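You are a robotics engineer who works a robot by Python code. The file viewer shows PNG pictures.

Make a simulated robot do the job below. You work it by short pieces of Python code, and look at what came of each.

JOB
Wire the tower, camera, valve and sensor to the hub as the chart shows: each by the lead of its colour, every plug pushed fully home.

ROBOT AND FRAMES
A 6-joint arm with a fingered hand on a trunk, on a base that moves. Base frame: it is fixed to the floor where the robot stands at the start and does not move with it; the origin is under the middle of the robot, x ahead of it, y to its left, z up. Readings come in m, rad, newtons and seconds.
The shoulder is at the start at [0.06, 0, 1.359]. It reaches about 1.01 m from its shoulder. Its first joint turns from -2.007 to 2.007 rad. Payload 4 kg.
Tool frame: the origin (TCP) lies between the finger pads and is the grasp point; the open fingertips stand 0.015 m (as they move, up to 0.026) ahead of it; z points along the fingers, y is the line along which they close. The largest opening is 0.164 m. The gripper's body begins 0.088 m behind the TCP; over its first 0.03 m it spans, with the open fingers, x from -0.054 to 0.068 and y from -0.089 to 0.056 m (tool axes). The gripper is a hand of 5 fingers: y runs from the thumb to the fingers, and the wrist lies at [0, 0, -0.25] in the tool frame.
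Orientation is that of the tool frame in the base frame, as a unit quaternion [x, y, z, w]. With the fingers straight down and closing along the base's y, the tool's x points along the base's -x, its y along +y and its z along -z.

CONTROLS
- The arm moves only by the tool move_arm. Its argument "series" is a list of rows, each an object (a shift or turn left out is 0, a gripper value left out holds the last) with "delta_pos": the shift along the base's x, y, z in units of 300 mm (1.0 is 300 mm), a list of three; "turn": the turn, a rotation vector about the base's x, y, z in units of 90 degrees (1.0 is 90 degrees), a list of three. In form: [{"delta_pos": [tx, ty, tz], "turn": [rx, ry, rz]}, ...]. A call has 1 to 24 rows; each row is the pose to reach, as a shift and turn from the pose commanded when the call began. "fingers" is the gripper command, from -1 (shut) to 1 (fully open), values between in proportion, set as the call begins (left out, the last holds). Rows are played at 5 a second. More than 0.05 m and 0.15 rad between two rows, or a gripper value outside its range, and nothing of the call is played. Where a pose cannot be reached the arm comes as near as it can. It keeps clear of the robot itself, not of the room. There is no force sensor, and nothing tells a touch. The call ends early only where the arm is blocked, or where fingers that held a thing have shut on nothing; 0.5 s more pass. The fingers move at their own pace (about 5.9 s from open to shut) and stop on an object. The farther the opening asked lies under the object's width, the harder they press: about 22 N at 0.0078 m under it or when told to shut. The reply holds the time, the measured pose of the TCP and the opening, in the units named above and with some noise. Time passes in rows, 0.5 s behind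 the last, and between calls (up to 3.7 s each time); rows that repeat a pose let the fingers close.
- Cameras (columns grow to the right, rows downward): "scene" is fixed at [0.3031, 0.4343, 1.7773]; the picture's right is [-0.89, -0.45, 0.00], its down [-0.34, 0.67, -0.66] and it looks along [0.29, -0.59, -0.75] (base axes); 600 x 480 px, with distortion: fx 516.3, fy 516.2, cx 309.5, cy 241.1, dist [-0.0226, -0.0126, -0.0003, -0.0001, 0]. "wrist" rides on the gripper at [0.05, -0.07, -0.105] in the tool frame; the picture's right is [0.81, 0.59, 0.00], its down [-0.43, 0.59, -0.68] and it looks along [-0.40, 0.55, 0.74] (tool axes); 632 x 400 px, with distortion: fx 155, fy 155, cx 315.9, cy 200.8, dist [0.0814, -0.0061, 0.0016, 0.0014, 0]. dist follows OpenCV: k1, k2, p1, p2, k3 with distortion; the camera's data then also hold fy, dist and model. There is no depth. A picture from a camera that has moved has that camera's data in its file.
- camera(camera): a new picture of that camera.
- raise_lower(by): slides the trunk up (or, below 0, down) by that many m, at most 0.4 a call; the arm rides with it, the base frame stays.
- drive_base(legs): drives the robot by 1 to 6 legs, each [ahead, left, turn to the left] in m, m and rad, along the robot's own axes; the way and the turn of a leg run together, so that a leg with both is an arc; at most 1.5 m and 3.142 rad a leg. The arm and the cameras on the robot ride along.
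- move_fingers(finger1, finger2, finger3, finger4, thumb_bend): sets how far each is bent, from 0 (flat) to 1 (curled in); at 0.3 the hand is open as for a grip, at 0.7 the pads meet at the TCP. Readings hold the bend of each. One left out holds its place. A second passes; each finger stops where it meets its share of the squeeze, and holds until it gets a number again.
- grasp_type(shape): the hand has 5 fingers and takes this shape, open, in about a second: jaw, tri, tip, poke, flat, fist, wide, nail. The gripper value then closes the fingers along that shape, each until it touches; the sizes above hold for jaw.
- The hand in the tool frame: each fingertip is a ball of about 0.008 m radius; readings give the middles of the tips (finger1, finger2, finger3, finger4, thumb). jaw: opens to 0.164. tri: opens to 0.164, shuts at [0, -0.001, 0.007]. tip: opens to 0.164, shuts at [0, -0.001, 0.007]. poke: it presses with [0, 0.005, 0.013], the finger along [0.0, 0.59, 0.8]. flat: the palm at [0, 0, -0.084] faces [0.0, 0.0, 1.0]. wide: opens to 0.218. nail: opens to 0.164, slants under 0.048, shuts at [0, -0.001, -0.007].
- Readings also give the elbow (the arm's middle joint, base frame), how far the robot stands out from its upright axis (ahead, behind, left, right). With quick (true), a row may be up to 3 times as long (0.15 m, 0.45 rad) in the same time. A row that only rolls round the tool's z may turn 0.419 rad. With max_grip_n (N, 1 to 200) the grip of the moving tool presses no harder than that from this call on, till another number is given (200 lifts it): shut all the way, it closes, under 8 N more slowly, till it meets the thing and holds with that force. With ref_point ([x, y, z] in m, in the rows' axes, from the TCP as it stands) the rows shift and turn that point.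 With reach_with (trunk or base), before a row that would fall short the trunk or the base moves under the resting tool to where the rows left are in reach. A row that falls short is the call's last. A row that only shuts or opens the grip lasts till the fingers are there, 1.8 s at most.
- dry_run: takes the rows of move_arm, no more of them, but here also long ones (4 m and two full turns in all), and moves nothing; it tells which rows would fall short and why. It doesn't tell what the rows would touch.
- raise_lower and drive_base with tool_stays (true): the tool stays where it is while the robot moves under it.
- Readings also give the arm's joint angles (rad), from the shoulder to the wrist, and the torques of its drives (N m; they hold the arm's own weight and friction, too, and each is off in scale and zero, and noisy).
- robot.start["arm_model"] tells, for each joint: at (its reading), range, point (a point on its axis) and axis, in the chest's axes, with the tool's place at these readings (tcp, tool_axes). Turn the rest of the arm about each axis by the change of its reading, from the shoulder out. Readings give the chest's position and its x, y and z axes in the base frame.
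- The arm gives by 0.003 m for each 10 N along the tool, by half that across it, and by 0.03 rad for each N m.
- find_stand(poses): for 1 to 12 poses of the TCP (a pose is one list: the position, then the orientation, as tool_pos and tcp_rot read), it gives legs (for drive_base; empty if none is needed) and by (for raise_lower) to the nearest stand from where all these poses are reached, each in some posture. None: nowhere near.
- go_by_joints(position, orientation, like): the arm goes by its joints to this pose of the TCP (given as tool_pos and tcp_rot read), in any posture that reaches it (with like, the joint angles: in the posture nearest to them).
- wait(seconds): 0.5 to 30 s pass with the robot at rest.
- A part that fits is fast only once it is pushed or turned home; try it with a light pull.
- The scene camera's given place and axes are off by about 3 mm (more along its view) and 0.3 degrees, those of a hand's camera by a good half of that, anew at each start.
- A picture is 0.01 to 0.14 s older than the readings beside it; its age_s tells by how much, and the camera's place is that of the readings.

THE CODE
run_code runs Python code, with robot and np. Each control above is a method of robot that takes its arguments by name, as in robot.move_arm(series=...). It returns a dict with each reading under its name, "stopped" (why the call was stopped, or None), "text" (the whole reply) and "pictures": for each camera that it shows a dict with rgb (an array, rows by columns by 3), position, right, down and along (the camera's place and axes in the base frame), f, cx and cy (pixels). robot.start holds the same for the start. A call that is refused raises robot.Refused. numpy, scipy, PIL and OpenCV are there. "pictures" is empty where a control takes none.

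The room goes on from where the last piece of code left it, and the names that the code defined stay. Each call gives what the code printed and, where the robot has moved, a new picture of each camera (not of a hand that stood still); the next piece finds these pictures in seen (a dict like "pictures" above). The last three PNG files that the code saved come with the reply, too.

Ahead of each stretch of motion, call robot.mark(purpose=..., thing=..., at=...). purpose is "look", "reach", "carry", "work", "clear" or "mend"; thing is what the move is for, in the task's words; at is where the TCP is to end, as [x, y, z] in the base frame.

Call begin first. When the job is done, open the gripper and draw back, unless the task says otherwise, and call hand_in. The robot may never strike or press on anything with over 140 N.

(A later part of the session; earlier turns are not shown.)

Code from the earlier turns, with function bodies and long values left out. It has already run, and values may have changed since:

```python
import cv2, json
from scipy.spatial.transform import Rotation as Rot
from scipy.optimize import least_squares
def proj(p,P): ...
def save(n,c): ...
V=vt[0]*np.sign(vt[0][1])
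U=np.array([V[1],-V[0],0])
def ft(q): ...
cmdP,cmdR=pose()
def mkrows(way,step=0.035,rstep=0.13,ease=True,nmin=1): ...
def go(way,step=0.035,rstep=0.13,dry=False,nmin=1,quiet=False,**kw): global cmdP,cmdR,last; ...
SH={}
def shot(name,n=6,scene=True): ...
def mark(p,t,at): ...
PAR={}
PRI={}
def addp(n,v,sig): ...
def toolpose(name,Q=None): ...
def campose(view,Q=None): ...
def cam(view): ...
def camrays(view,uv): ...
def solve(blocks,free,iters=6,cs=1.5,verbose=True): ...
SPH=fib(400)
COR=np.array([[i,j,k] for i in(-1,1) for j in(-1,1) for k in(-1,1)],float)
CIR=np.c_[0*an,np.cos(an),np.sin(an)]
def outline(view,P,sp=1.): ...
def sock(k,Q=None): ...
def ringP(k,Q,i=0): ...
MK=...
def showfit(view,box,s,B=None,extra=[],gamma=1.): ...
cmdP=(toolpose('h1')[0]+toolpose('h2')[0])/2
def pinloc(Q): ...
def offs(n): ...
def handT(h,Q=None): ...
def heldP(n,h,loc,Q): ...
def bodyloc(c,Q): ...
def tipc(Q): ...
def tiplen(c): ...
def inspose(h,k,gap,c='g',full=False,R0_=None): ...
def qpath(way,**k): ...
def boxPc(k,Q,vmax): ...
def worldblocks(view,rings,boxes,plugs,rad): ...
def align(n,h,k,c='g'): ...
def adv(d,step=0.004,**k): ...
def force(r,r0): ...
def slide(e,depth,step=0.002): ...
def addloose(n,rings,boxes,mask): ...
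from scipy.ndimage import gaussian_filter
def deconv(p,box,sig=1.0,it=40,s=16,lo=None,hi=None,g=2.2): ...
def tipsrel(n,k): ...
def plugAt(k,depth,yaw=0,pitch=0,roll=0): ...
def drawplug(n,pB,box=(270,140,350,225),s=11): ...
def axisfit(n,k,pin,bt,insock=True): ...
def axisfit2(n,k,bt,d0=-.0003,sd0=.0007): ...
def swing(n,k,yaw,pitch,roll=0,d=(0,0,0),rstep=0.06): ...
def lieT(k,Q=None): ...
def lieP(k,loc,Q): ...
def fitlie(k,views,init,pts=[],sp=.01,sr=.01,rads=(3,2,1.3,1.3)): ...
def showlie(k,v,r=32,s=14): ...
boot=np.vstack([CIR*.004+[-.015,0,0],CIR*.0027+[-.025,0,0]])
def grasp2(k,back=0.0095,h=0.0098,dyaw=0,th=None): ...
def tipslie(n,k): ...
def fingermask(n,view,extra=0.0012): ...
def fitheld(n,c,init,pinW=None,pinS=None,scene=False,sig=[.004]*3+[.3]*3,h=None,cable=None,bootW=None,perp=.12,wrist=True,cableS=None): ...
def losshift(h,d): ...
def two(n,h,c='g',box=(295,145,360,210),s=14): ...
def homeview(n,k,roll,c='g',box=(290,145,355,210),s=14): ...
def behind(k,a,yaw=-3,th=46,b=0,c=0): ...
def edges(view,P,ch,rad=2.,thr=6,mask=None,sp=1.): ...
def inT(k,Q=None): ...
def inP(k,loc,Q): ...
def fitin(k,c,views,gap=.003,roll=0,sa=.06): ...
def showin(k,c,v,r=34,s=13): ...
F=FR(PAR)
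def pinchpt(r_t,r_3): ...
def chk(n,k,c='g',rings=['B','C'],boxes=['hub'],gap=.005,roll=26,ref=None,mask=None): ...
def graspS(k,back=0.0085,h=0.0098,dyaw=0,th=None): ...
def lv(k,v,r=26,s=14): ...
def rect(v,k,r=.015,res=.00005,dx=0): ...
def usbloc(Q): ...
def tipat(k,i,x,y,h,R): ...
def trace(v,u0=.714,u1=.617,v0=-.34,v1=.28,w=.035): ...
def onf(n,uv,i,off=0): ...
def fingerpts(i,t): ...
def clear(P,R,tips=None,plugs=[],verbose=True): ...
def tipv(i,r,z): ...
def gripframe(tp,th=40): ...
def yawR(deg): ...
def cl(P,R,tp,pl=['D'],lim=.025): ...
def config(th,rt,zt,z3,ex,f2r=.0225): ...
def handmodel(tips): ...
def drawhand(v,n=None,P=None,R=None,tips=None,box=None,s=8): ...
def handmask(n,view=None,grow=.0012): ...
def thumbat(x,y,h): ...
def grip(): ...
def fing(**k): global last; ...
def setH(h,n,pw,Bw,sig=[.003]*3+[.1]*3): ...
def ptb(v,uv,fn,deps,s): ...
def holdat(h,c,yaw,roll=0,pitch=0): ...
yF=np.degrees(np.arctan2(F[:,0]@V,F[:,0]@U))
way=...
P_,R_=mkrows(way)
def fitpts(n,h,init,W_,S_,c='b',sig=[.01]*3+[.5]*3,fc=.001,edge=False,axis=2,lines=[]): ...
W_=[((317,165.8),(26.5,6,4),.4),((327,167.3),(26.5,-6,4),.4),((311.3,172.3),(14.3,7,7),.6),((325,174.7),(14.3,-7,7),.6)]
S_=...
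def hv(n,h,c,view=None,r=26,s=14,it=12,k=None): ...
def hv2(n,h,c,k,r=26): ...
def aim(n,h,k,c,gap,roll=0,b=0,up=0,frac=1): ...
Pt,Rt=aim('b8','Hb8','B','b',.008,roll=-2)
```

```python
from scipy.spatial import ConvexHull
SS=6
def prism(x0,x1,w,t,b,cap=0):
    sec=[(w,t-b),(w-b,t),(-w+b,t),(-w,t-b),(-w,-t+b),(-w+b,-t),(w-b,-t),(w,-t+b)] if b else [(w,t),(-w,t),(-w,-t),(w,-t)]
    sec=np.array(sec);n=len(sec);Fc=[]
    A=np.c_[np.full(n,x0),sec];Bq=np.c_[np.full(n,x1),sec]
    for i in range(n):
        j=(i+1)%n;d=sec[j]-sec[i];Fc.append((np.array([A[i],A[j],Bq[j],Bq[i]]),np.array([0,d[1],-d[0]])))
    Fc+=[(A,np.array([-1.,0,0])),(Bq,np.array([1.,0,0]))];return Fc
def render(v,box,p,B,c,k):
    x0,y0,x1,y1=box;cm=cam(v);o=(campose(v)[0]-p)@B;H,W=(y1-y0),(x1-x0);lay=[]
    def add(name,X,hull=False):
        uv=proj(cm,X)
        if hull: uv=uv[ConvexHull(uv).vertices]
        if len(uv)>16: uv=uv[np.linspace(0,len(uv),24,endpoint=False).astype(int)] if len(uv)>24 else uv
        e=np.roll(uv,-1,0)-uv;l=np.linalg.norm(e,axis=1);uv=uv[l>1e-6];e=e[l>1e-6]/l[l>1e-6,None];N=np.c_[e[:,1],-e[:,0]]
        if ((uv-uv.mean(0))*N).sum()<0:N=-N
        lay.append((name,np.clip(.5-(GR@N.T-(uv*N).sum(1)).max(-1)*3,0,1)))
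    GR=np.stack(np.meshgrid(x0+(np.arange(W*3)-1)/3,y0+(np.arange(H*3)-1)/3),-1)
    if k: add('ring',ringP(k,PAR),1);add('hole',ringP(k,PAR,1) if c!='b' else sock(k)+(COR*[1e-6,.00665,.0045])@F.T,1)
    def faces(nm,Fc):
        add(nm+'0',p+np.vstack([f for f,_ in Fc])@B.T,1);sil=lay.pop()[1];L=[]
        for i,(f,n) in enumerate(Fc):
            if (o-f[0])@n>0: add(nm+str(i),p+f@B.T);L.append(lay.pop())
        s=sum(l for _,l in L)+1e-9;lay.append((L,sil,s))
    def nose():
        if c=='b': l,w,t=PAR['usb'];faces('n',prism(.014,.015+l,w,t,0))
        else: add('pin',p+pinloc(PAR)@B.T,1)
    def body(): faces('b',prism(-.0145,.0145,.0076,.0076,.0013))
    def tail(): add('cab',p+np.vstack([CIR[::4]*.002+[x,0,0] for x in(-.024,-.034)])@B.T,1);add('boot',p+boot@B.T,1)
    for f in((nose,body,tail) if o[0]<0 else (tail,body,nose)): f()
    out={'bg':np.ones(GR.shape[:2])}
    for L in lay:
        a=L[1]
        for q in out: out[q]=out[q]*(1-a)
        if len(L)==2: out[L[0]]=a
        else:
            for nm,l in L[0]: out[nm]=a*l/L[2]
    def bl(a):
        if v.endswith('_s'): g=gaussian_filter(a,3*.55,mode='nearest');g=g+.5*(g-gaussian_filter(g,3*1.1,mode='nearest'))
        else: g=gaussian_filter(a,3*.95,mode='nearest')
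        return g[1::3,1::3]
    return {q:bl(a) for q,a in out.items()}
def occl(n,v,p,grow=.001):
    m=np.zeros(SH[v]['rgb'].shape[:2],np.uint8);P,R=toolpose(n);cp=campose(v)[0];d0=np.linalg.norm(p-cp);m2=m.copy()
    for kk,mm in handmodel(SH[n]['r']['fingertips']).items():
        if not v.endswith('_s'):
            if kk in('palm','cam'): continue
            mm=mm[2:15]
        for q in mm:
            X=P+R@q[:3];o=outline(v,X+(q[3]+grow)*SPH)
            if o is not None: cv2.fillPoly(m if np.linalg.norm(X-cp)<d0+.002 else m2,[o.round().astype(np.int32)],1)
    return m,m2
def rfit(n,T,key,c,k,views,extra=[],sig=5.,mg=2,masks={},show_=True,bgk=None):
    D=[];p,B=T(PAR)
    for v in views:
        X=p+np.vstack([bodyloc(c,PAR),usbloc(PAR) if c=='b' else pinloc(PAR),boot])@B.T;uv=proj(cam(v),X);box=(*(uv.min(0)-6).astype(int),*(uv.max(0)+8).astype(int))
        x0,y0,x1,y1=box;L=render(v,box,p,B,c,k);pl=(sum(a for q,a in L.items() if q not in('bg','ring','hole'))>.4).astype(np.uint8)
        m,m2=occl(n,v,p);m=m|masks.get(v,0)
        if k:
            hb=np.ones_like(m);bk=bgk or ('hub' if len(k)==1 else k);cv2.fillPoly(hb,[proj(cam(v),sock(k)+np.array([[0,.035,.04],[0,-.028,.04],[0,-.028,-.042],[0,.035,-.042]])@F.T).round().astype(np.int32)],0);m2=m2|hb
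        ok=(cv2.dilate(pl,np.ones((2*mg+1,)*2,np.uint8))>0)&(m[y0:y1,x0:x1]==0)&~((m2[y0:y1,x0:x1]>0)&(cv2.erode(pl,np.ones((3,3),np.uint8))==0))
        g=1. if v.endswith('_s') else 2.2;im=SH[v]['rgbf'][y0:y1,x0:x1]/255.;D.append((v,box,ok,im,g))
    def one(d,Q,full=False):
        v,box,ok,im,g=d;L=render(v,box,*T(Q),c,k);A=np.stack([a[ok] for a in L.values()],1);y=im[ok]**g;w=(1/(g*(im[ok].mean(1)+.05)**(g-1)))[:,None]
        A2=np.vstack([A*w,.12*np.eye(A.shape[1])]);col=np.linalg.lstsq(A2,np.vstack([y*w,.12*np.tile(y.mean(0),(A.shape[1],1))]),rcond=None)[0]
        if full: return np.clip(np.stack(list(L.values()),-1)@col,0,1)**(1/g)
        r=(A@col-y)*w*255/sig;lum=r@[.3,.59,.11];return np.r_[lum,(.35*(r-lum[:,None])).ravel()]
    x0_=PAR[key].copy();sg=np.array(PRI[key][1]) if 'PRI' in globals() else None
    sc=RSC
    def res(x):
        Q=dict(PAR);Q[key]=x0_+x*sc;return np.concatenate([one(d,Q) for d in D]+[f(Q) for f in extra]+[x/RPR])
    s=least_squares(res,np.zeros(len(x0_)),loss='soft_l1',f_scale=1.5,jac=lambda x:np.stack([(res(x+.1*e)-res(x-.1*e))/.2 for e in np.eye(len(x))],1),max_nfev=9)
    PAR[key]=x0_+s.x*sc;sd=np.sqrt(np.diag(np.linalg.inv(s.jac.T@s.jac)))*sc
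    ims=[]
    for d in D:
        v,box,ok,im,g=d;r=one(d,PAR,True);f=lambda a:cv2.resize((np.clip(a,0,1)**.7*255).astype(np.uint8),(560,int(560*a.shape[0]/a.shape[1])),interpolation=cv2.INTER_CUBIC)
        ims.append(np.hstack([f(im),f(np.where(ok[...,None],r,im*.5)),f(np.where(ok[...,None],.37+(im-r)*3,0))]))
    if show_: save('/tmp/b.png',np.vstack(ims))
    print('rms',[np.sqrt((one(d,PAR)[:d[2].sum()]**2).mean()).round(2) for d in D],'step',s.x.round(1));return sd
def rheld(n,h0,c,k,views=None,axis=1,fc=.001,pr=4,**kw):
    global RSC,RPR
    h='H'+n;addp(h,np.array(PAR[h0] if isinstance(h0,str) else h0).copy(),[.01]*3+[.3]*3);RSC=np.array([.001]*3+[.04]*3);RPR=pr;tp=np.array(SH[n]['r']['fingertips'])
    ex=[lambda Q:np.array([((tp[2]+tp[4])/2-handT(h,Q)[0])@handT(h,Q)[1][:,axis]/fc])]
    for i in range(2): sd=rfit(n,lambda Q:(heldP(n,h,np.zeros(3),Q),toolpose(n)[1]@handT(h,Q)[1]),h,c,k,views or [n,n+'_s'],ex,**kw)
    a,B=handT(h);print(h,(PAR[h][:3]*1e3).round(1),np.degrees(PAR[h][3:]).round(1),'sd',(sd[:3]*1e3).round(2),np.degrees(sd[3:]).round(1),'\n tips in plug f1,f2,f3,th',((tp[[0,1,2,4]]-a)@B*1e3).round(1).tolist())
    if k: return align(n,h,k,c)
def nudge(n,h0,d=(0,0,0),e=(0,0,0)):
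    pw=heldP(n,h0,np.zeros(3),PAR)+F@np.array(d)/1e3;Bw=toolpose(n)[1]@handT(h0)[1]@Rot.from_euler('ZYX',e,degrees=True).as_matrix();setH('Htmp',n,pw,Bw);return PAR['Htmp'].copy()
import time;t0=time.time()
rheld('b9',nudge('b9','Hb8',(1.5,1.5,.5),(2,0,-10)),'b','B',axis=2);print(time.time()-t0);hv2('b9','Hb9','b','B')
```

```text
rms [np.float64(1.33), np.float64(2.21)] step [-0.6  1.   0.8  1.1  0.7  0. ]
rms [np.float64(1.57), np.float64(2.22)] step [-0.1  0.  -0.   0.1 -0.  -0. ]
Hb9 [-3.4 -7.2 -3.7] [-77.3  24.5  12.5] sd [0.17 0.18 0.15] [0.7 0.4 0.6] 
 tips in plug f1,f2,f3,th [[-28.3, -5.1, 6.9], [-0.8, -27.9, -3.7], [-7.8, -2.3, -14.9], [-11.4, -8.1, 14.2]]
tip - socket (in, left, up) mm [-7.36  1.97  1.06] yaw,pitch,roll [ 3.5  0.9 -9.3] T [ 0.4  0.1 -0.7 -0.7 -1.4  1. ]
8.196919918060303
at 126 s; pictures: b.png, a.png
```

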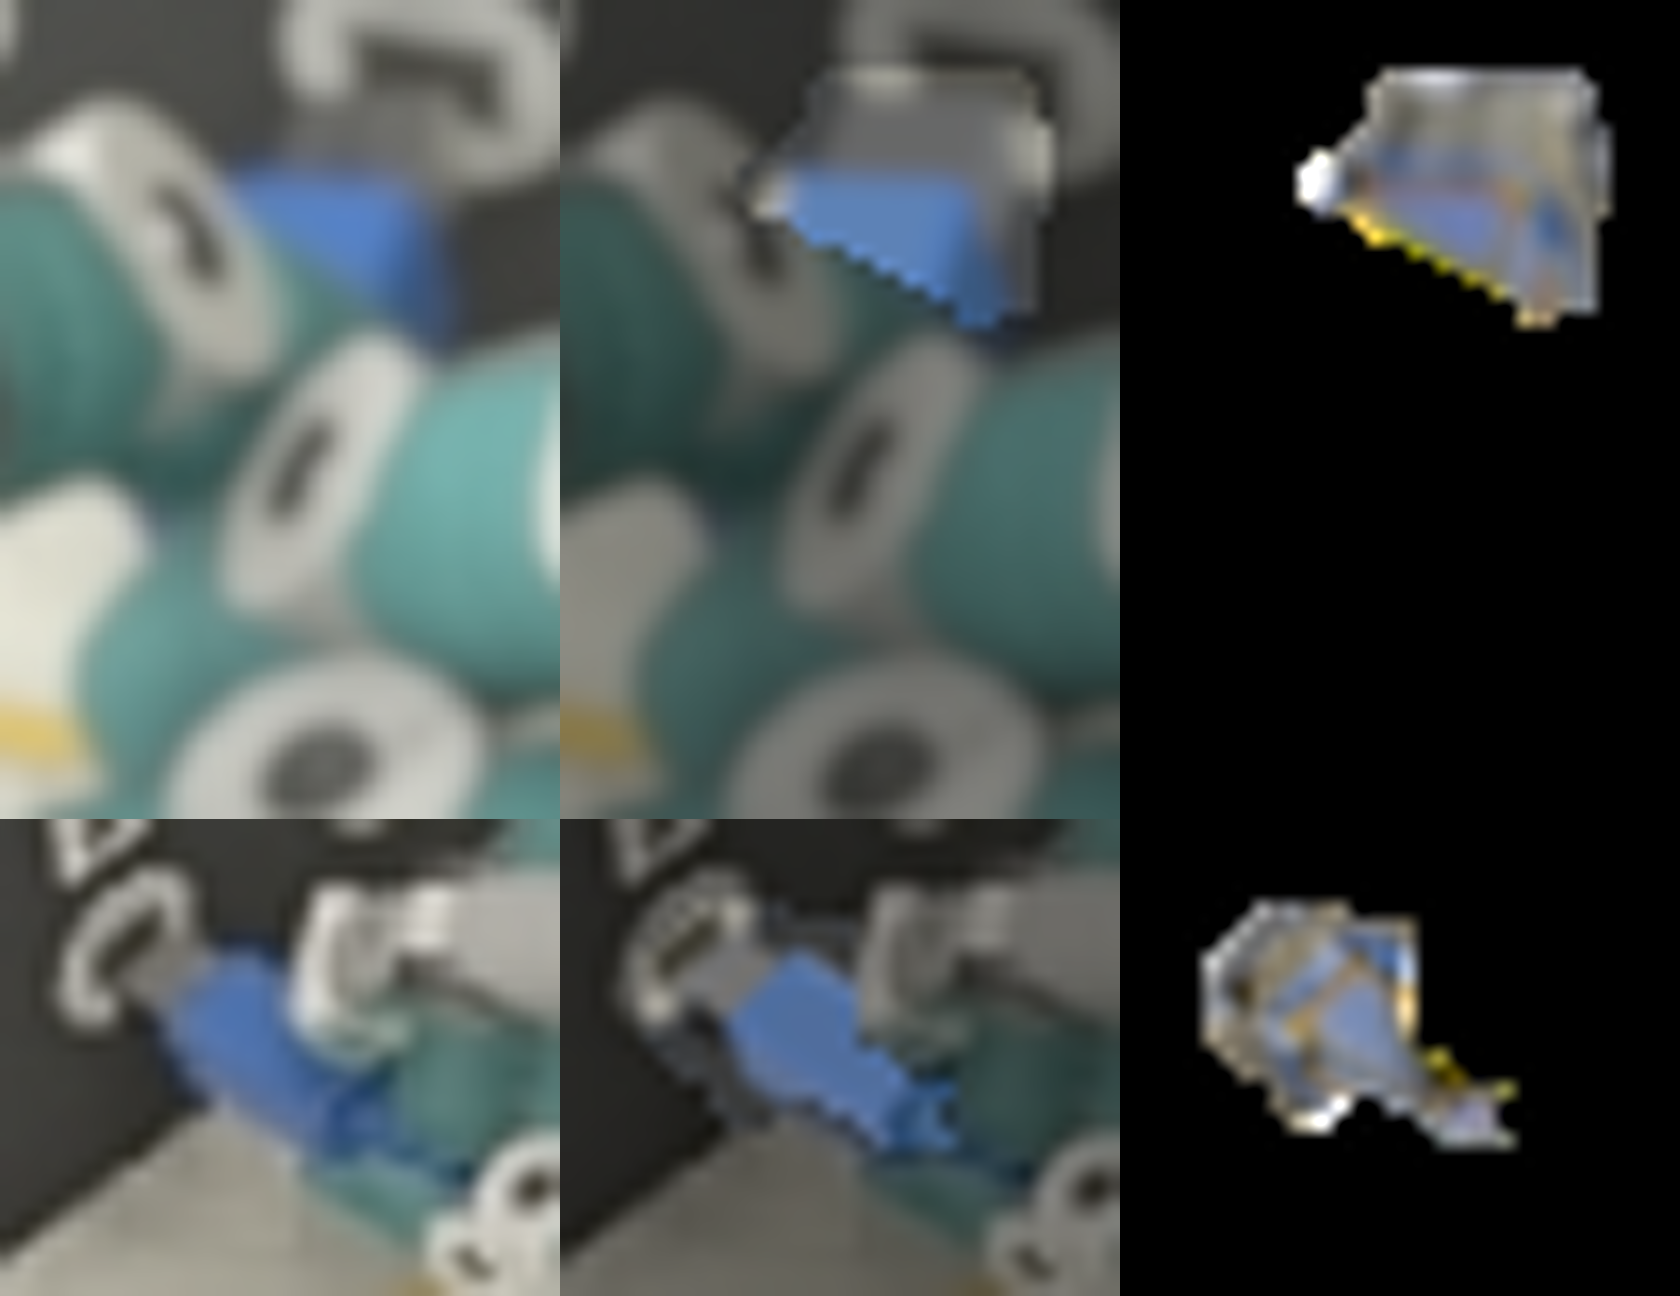

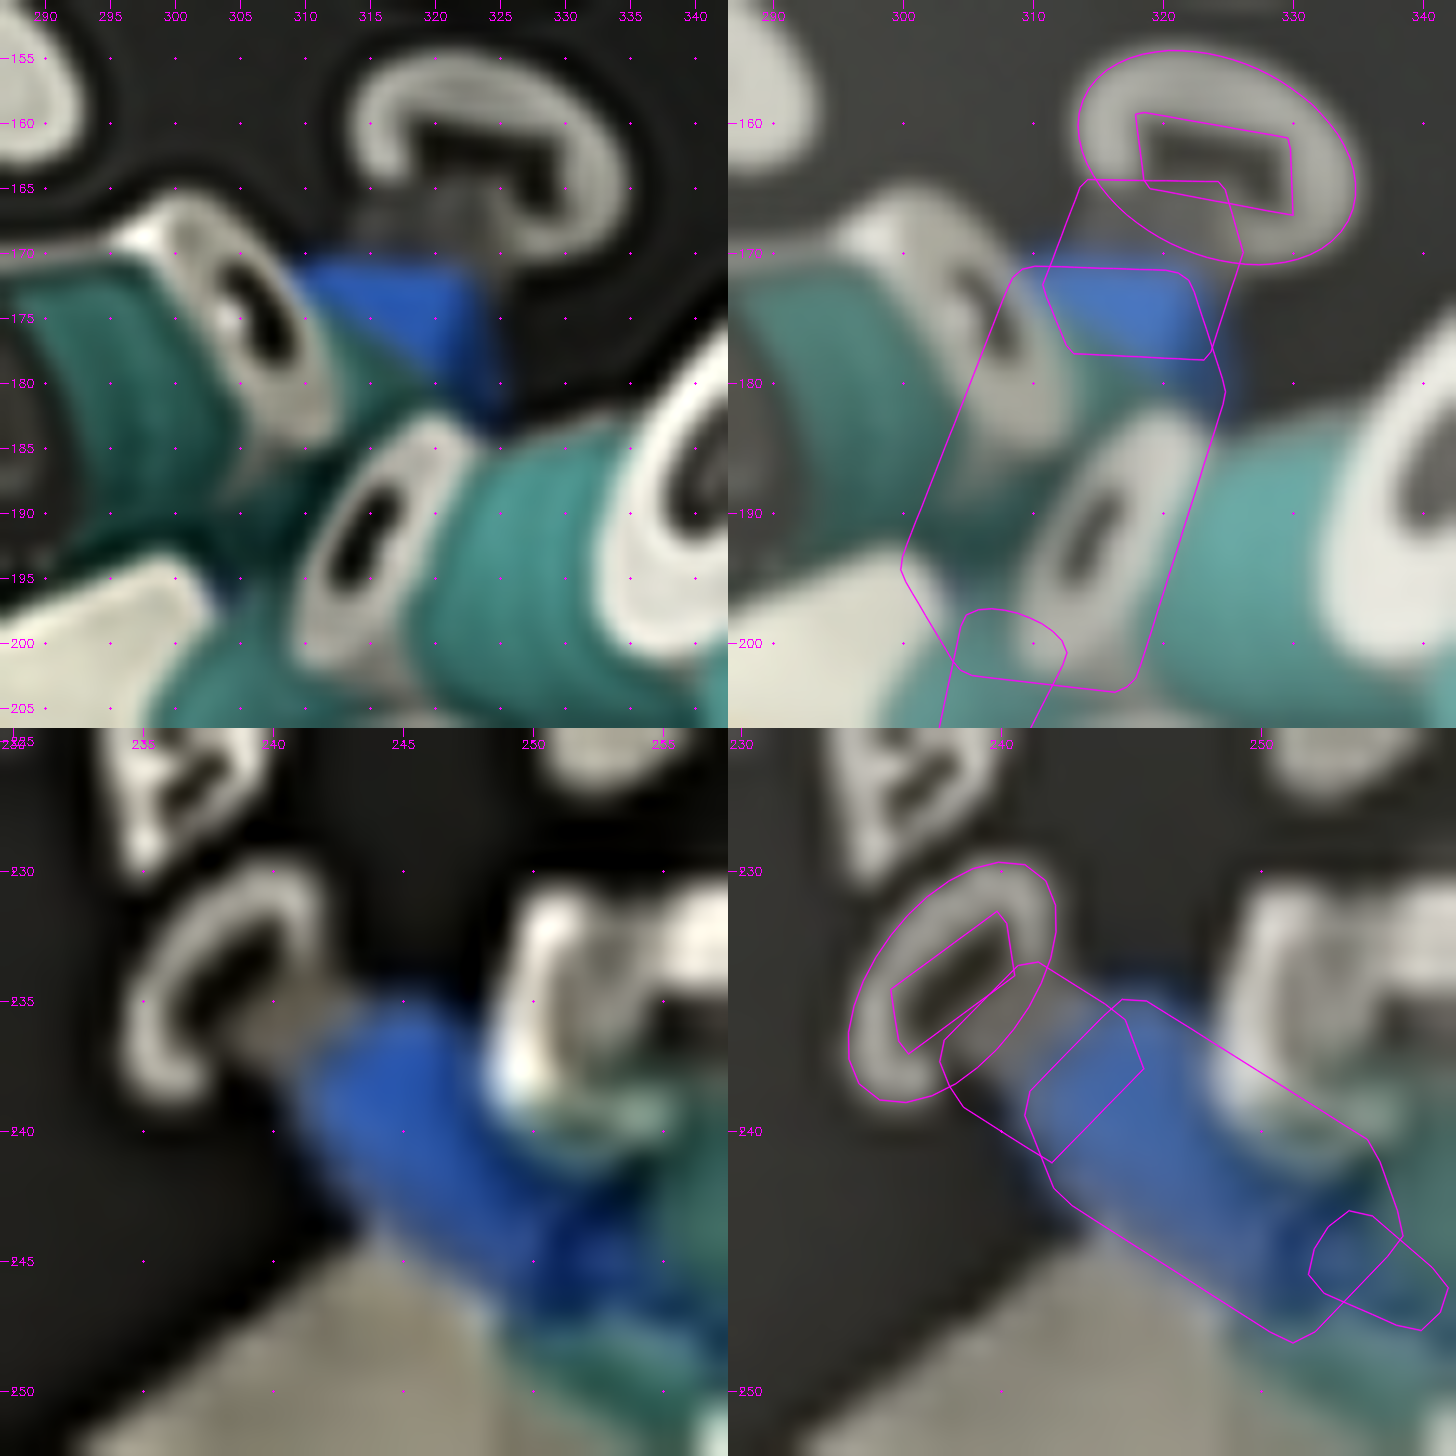

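```python
Pt,Rt=aim('b9','Hb9','B','b',.001,roll=-1,up=-.0002)
print(cl(Pt,Rt,last['fingertips']))
def look(n,h0,k,c,rings,boxes,axis=1,ref=None,**kw):
    grip();shot(n);addloose(n,rings,boxes,handmask(n)|MK['g39'])
    if ref: print('force',force(last,SH[ref]['r']))
    e=rheld(n,h0,c,k,axis=axis,**kw);hv2(n,'H'+n,c,k);return e
go([(Pt,Rt)],rstep=.06,step=.004,quiet=True)
look('b10','Hb9','B','b',['A','C'],['hub'],2,'b9')
```

```text
{'table': (8.3, 'f3'), 'hub': (21.7, 'f2'), 'plugD': (24.6, 'f2')}
 rows 3 err mm uvz [ 0.9 -0.5 -0.3] mrad [-1.2  4.6 -0.2]
bend [0.83, 0.62, 0.6, 1.0, 0.72] f3 [-15.4  19.8  12.3] r25.1 th [ 0.1 -3.5 -0.2] d30.6
force [0.6 0.2 0.2]
rms [np.float64(1.95), np.float64(1.76)] step [-0.3  0.1 -0.3 -0.1 -0.3 -0.5]
rms [np.float64(2.07), np.float64(1.76)] step [-0.  0. -0. -0.  0. -0.]
Hb10 [-3.7 -7.1 -4. ] [-77.7  23.8  11.5] sd [0.2  0.19 0.15] [1.  0.5 0.7] 
 tips in plug f1,f2,f3,th [[-27.8, -8.0, 7.3], [-0.2, -28.4, -3.8], [-7.7, -0.9, -15.4], [-11.4, -8.7, 14.0]]
tip - socket (in, left, up) mm [-0.66 -0.73 -0.58] yaw,pitch,roll [-0.9  0.8 -1. ] T [ 0.  -0.3 -0.3  0.1 -0.3  2.5]
at 127 s; pictures: scene, wrist, b.png, a.png
```

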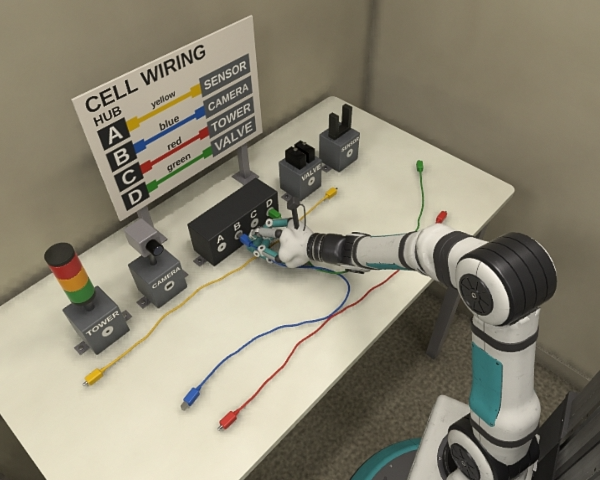

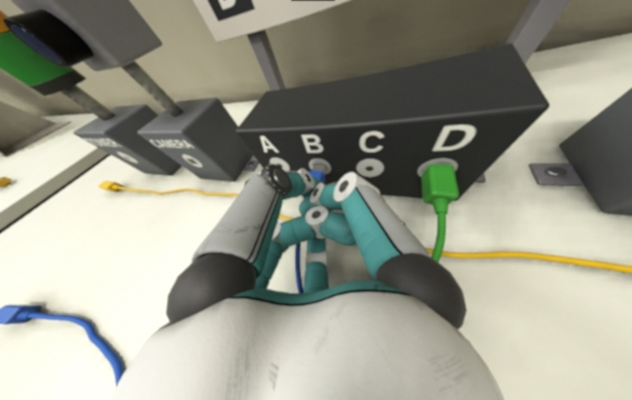

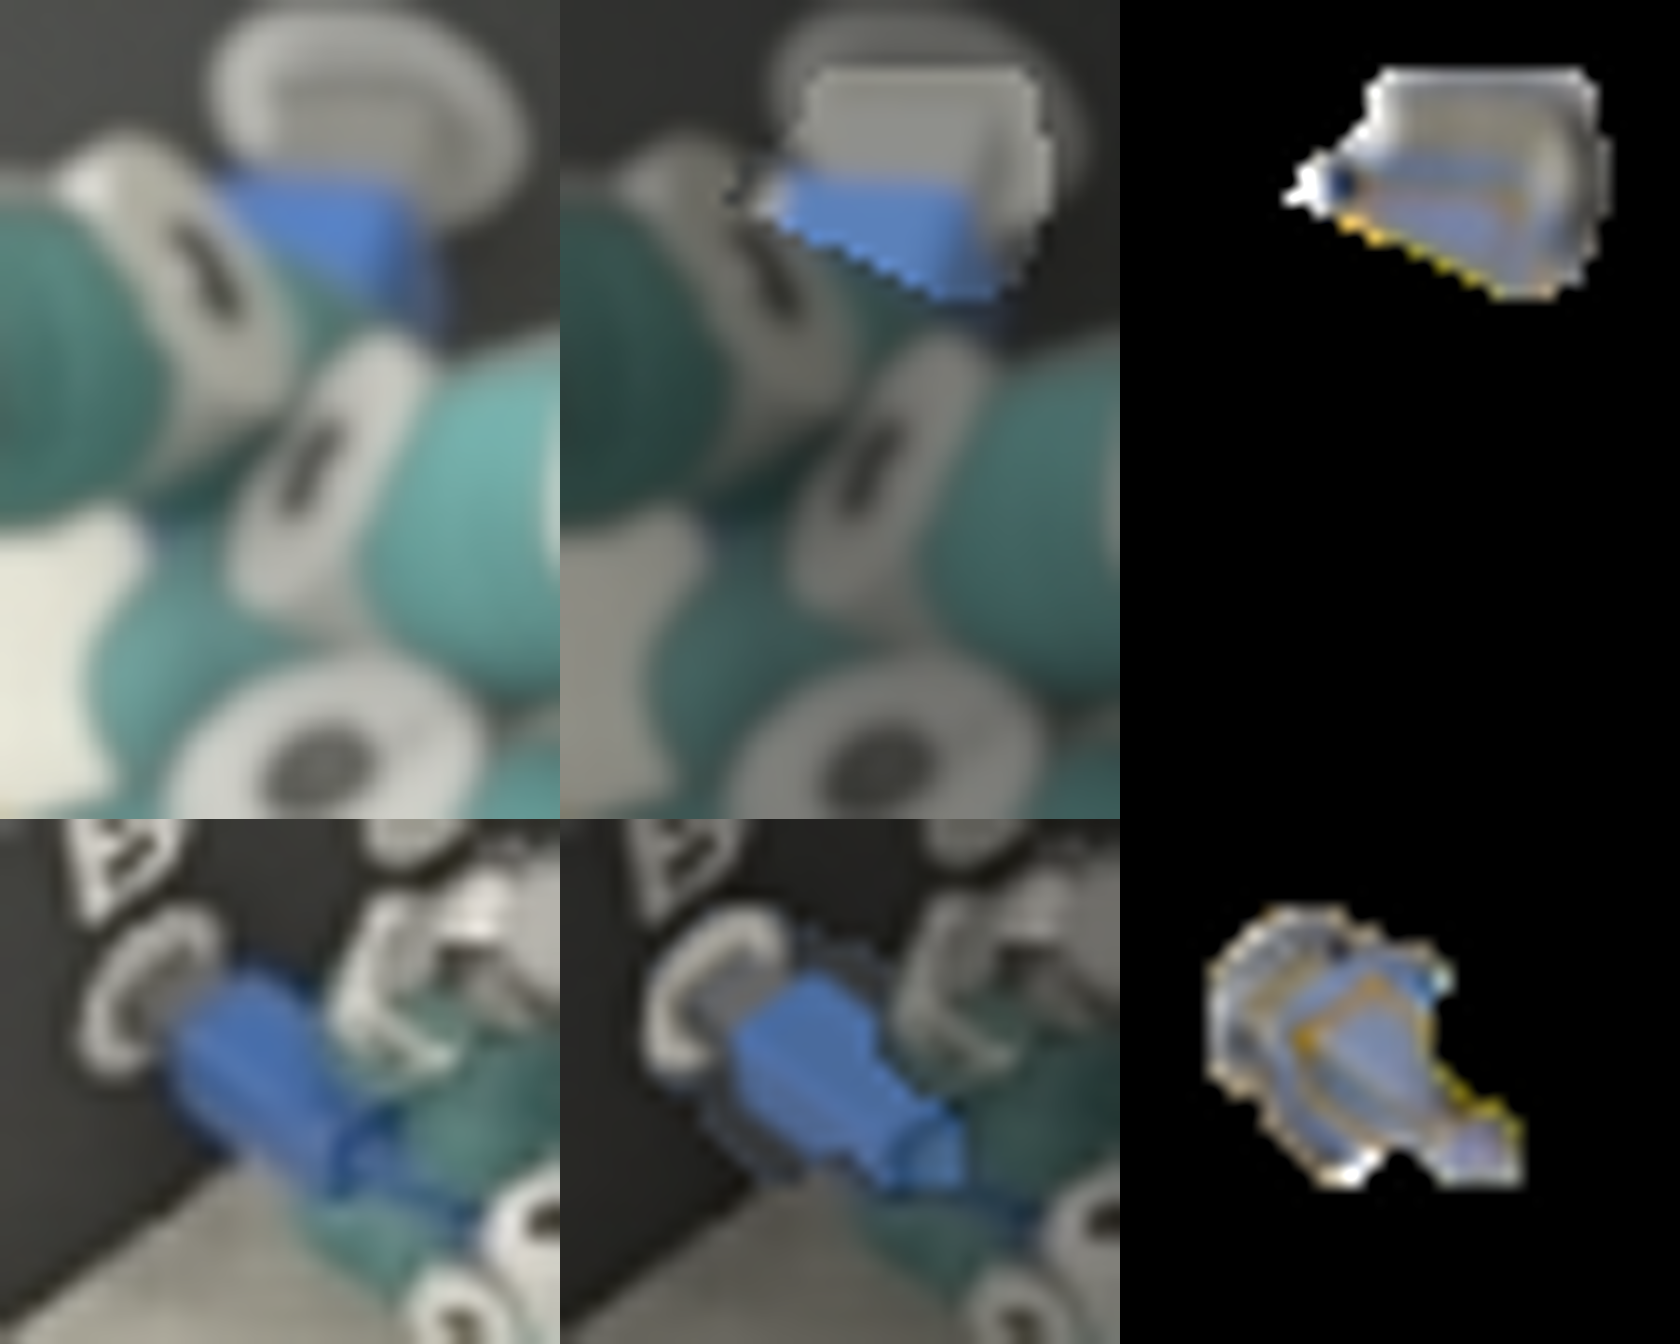

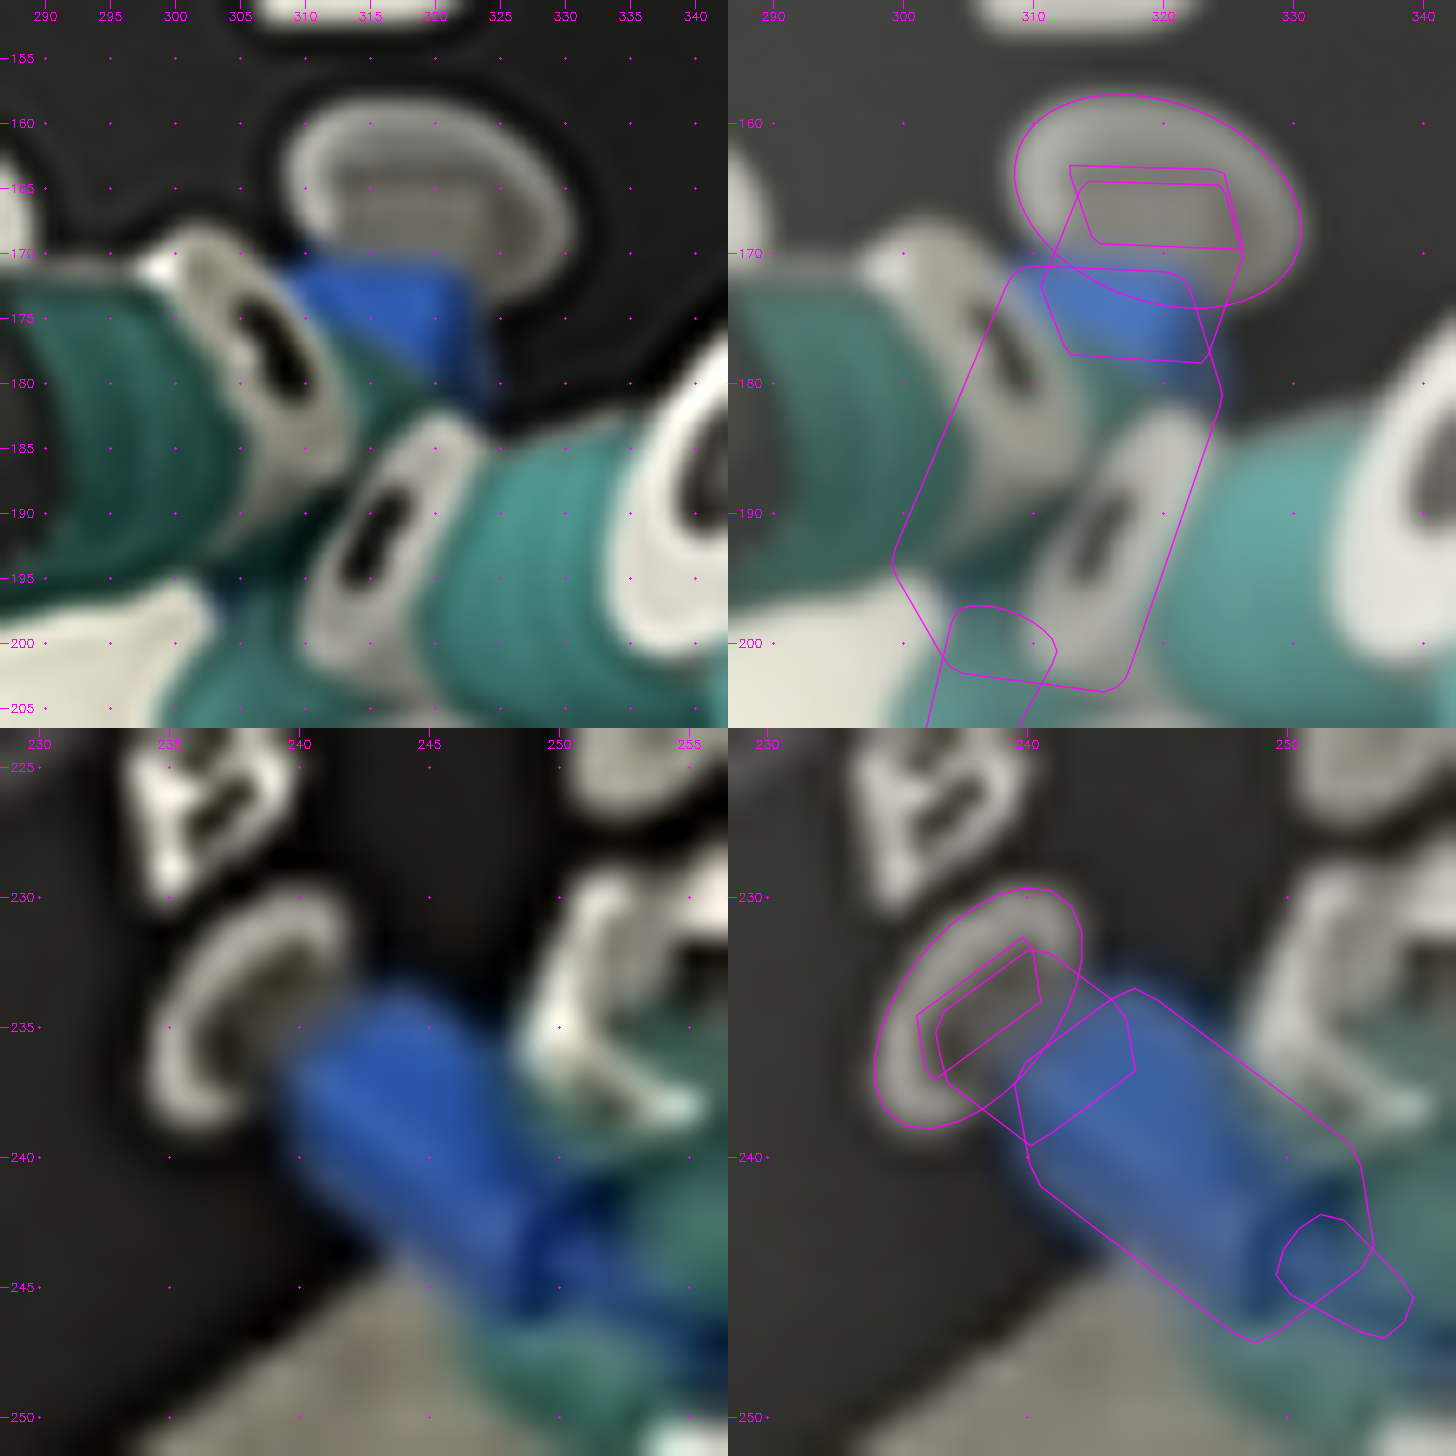

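```python
mark('work','blue plug into hub B',cmdP+F@[.012,0,0])
go([(cmdP+F@[.0005,.0003,.0003],cmdR),(cmdP+F@[.005,.0003,.0003],cmdR)],step=.0018,quiet=True)
look('b11','Hb10','B','b',['A','C'],['hub'],2,'b10')
```

```text
rows 3 err mm uvz [ 0.6  0.7 -1. ] mrad [0.9 5.  1.5]
bend [0.82, 0.62, 0.6, 1.0, 0.7] f3 [-14.7  18.8  12.1] r23.9 th [-0.2 -6.6  1.9] d31.0
force [3.2 0.7 1. ]
rms [np.float64(1.67), np.float64(2.35)] step [-2.9  0.6 -1.3 -0.4 -5.7 -1.2]
rms [np.float64(1.69), np.float64(2.05)] step [-0.8 -0.3 -0.5 -0.5 -1.   0.6]
Hb11 [-7.4 -6.8 -5.8] [-79.8   8.5  10.1] sd [0.18 0.2  0.21] [1.1 0.5 0.5] 
 tips in plug f1,f2,f3,th [[-20.0, -16.2, 7.1], [10.4, -29.8, -5.2], [-4.1, -5.2, -14.6], [-3.6, -11.6, 15.7]]
tip - socket (in, left, up) mm [ 1.01 -3.06  0.62] yaw,pitch,roll [-16.1  -1.2  -2.7] T [ 0.5 -0.6  0.1  0.  -1.   3. ]
at 128 s; pictures: scene, wrist, b.png, a.png
```

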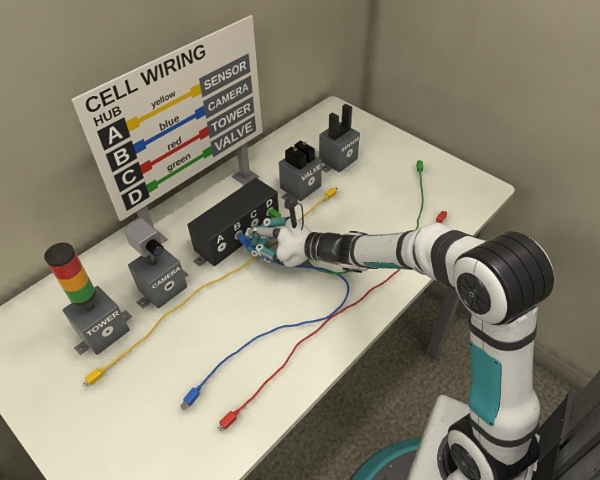

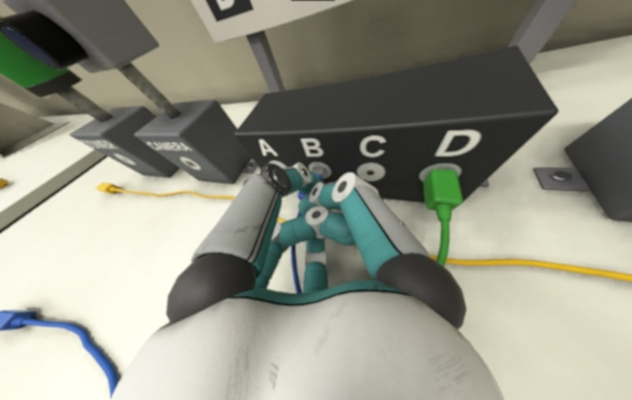

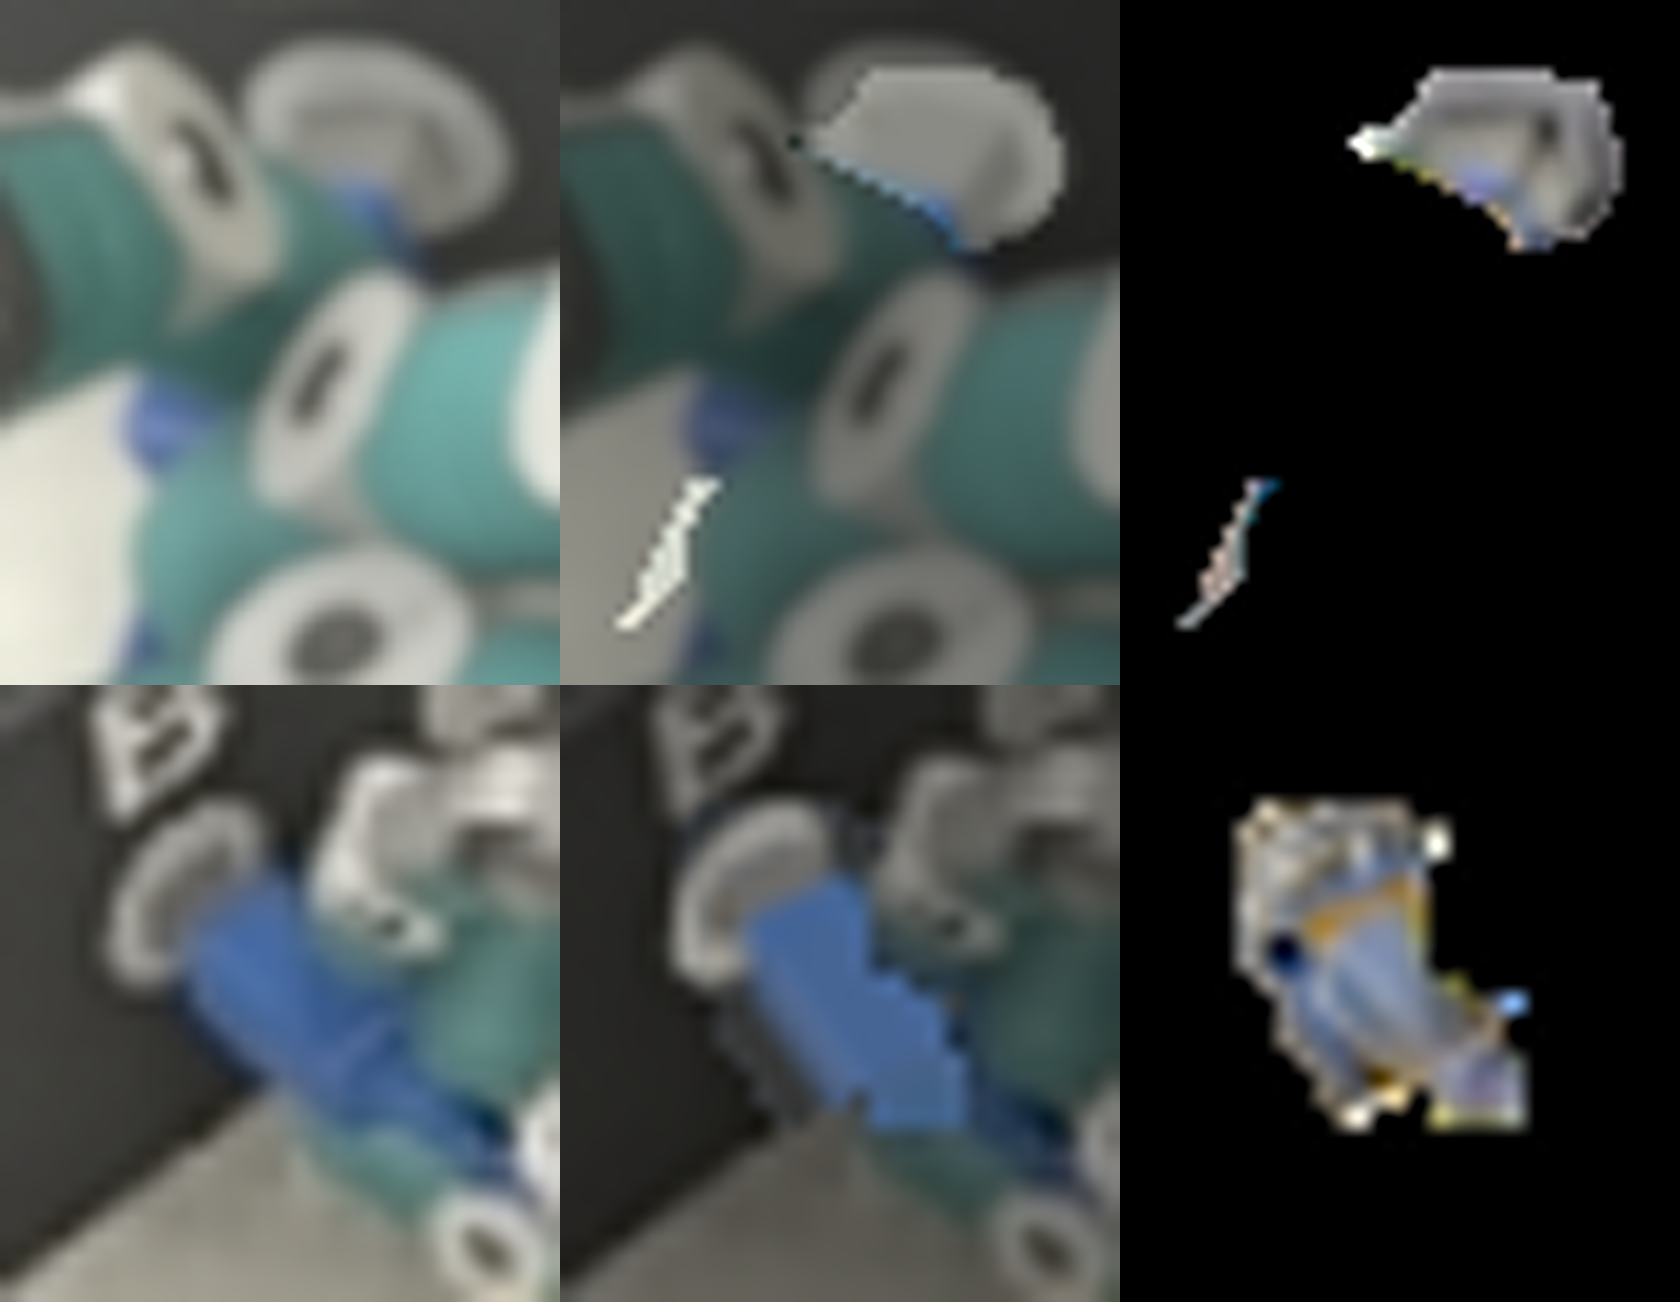

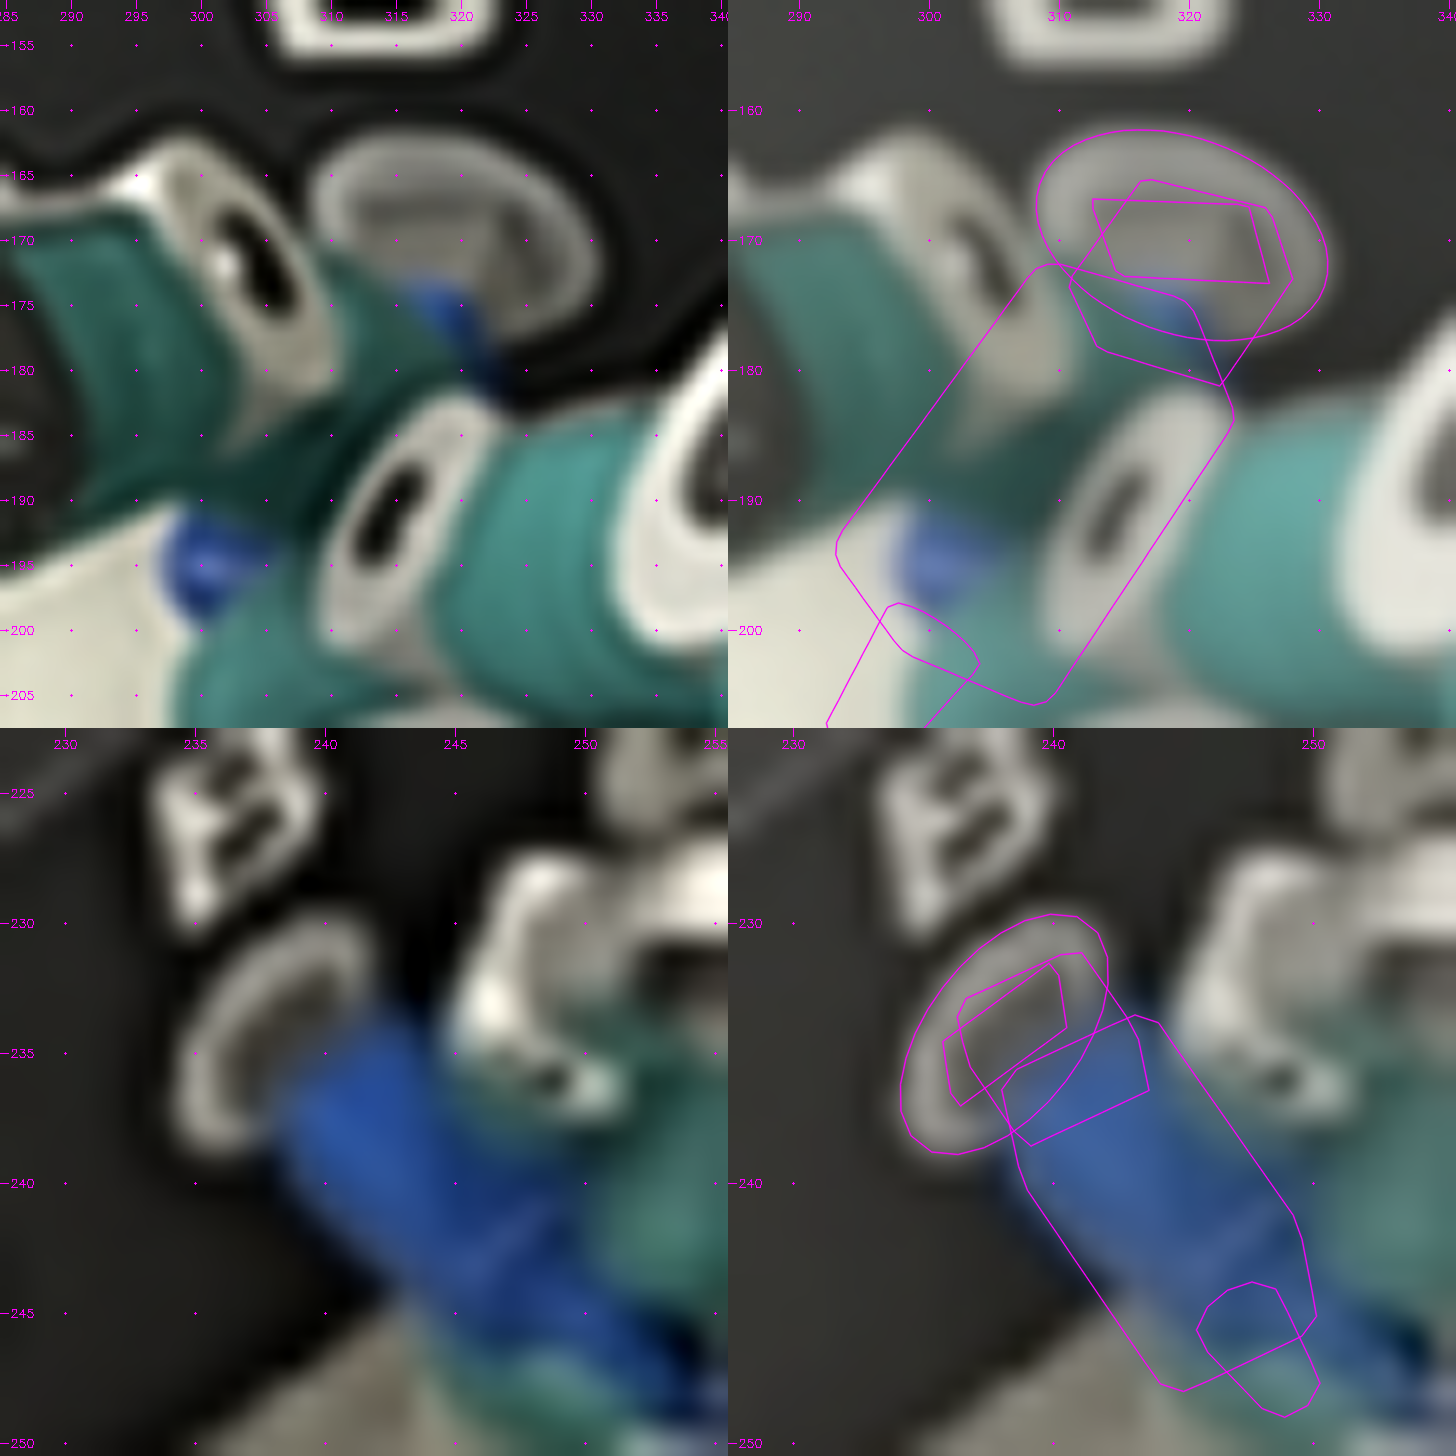

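```python
W_=[((322.5,167.6),(26.5,-6,4),.6),((319,173.3),(14.3,-7,7),.5),((297,194),(-14.3,7,7),.7),((322.8,183),(14.3,-7,-7),1.)]
S_=[((242.3,233.2),(14.3,-7,7),.7),((238,237),(14.3,7,7),.6),((238.5,240.8),(14.3,7,-7),.7),((246.3,243.2),(-14.3,7,7),.6),((246.5,247),(-14.3,7,-7),.7)]
fitpts('b11','Hb11',PAR['Hb10']+[-.004,0,0,0,0,0],W_,S_,lines=[('b11_s',(252,246.5),.5),('b11',(297,250),1.5)])
align('b11','Hb11','B','b')
rheld('b11','Hb11','b','B',axis=2,pr=1.5);hv2('b11','Hb11','b','B')
```

```text
Hb11 [-6.4 -7.1 -4.6] [-78.2  24.9   8.9] sd [0.6 0.6 0.6] [3.6 1.3 1.7] 
 res [[0.1, -1.1], [1.0, -0.0], [-0.8, 1.3], [-0.5, -0.1], [-0.2, 0.5], [-0.8, -0.0], [-0.1, 0.7], [-0.4, -0.4], [0.6, 0.4], [1.5], [-6.8], [0.6]]
 tips in plug f1,f2,f3,th [[-24.4, -8.3, 6.1], [1.9, -30.1, -3.6], [-4.7, -2.9, -14.6], [-8.0, -7.9, 15.8]]
tip - socket (in, left, up) mm [ 2.25  2.56 -1.71] yaw,pitch,roll [-0.3  3.5 -0.4] T [ 0.5 -0.6  0.1  0.  -1.   3. ]
rms [np.float64(1.86), np.float64(1.87)] step [-0.6 -0.8  1.2  0.8 -2.2  2.1]
rms [np.float64(1.93), np.float64(1.92)] step [-0.3  0.3 -0.2  0.5 -0.3 -0.3]
Hb11 [-7.3 -7.6 -3.6] [-75.2  19.   13. ] sd [0.24 0.29 0.15] [0.8 0.6 0.8] 
 tips in plug f1,f2,f3,th [[-21.7, -9.4, 8.5], [5.3, -29.3, -3.0], [-4.4, -3.0, -13.9], [-4.7, -7.4, 16.8]]
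tip - socket (in, left, up) mm [ 0.91 -0.23  0.47] yaw,pitch,roll [-5.2 -1.6  0.9] T [ 0.5 -0.6  0.1  0.  -1.   3. ]
at 128 s; pictures: b.png, a.png
```

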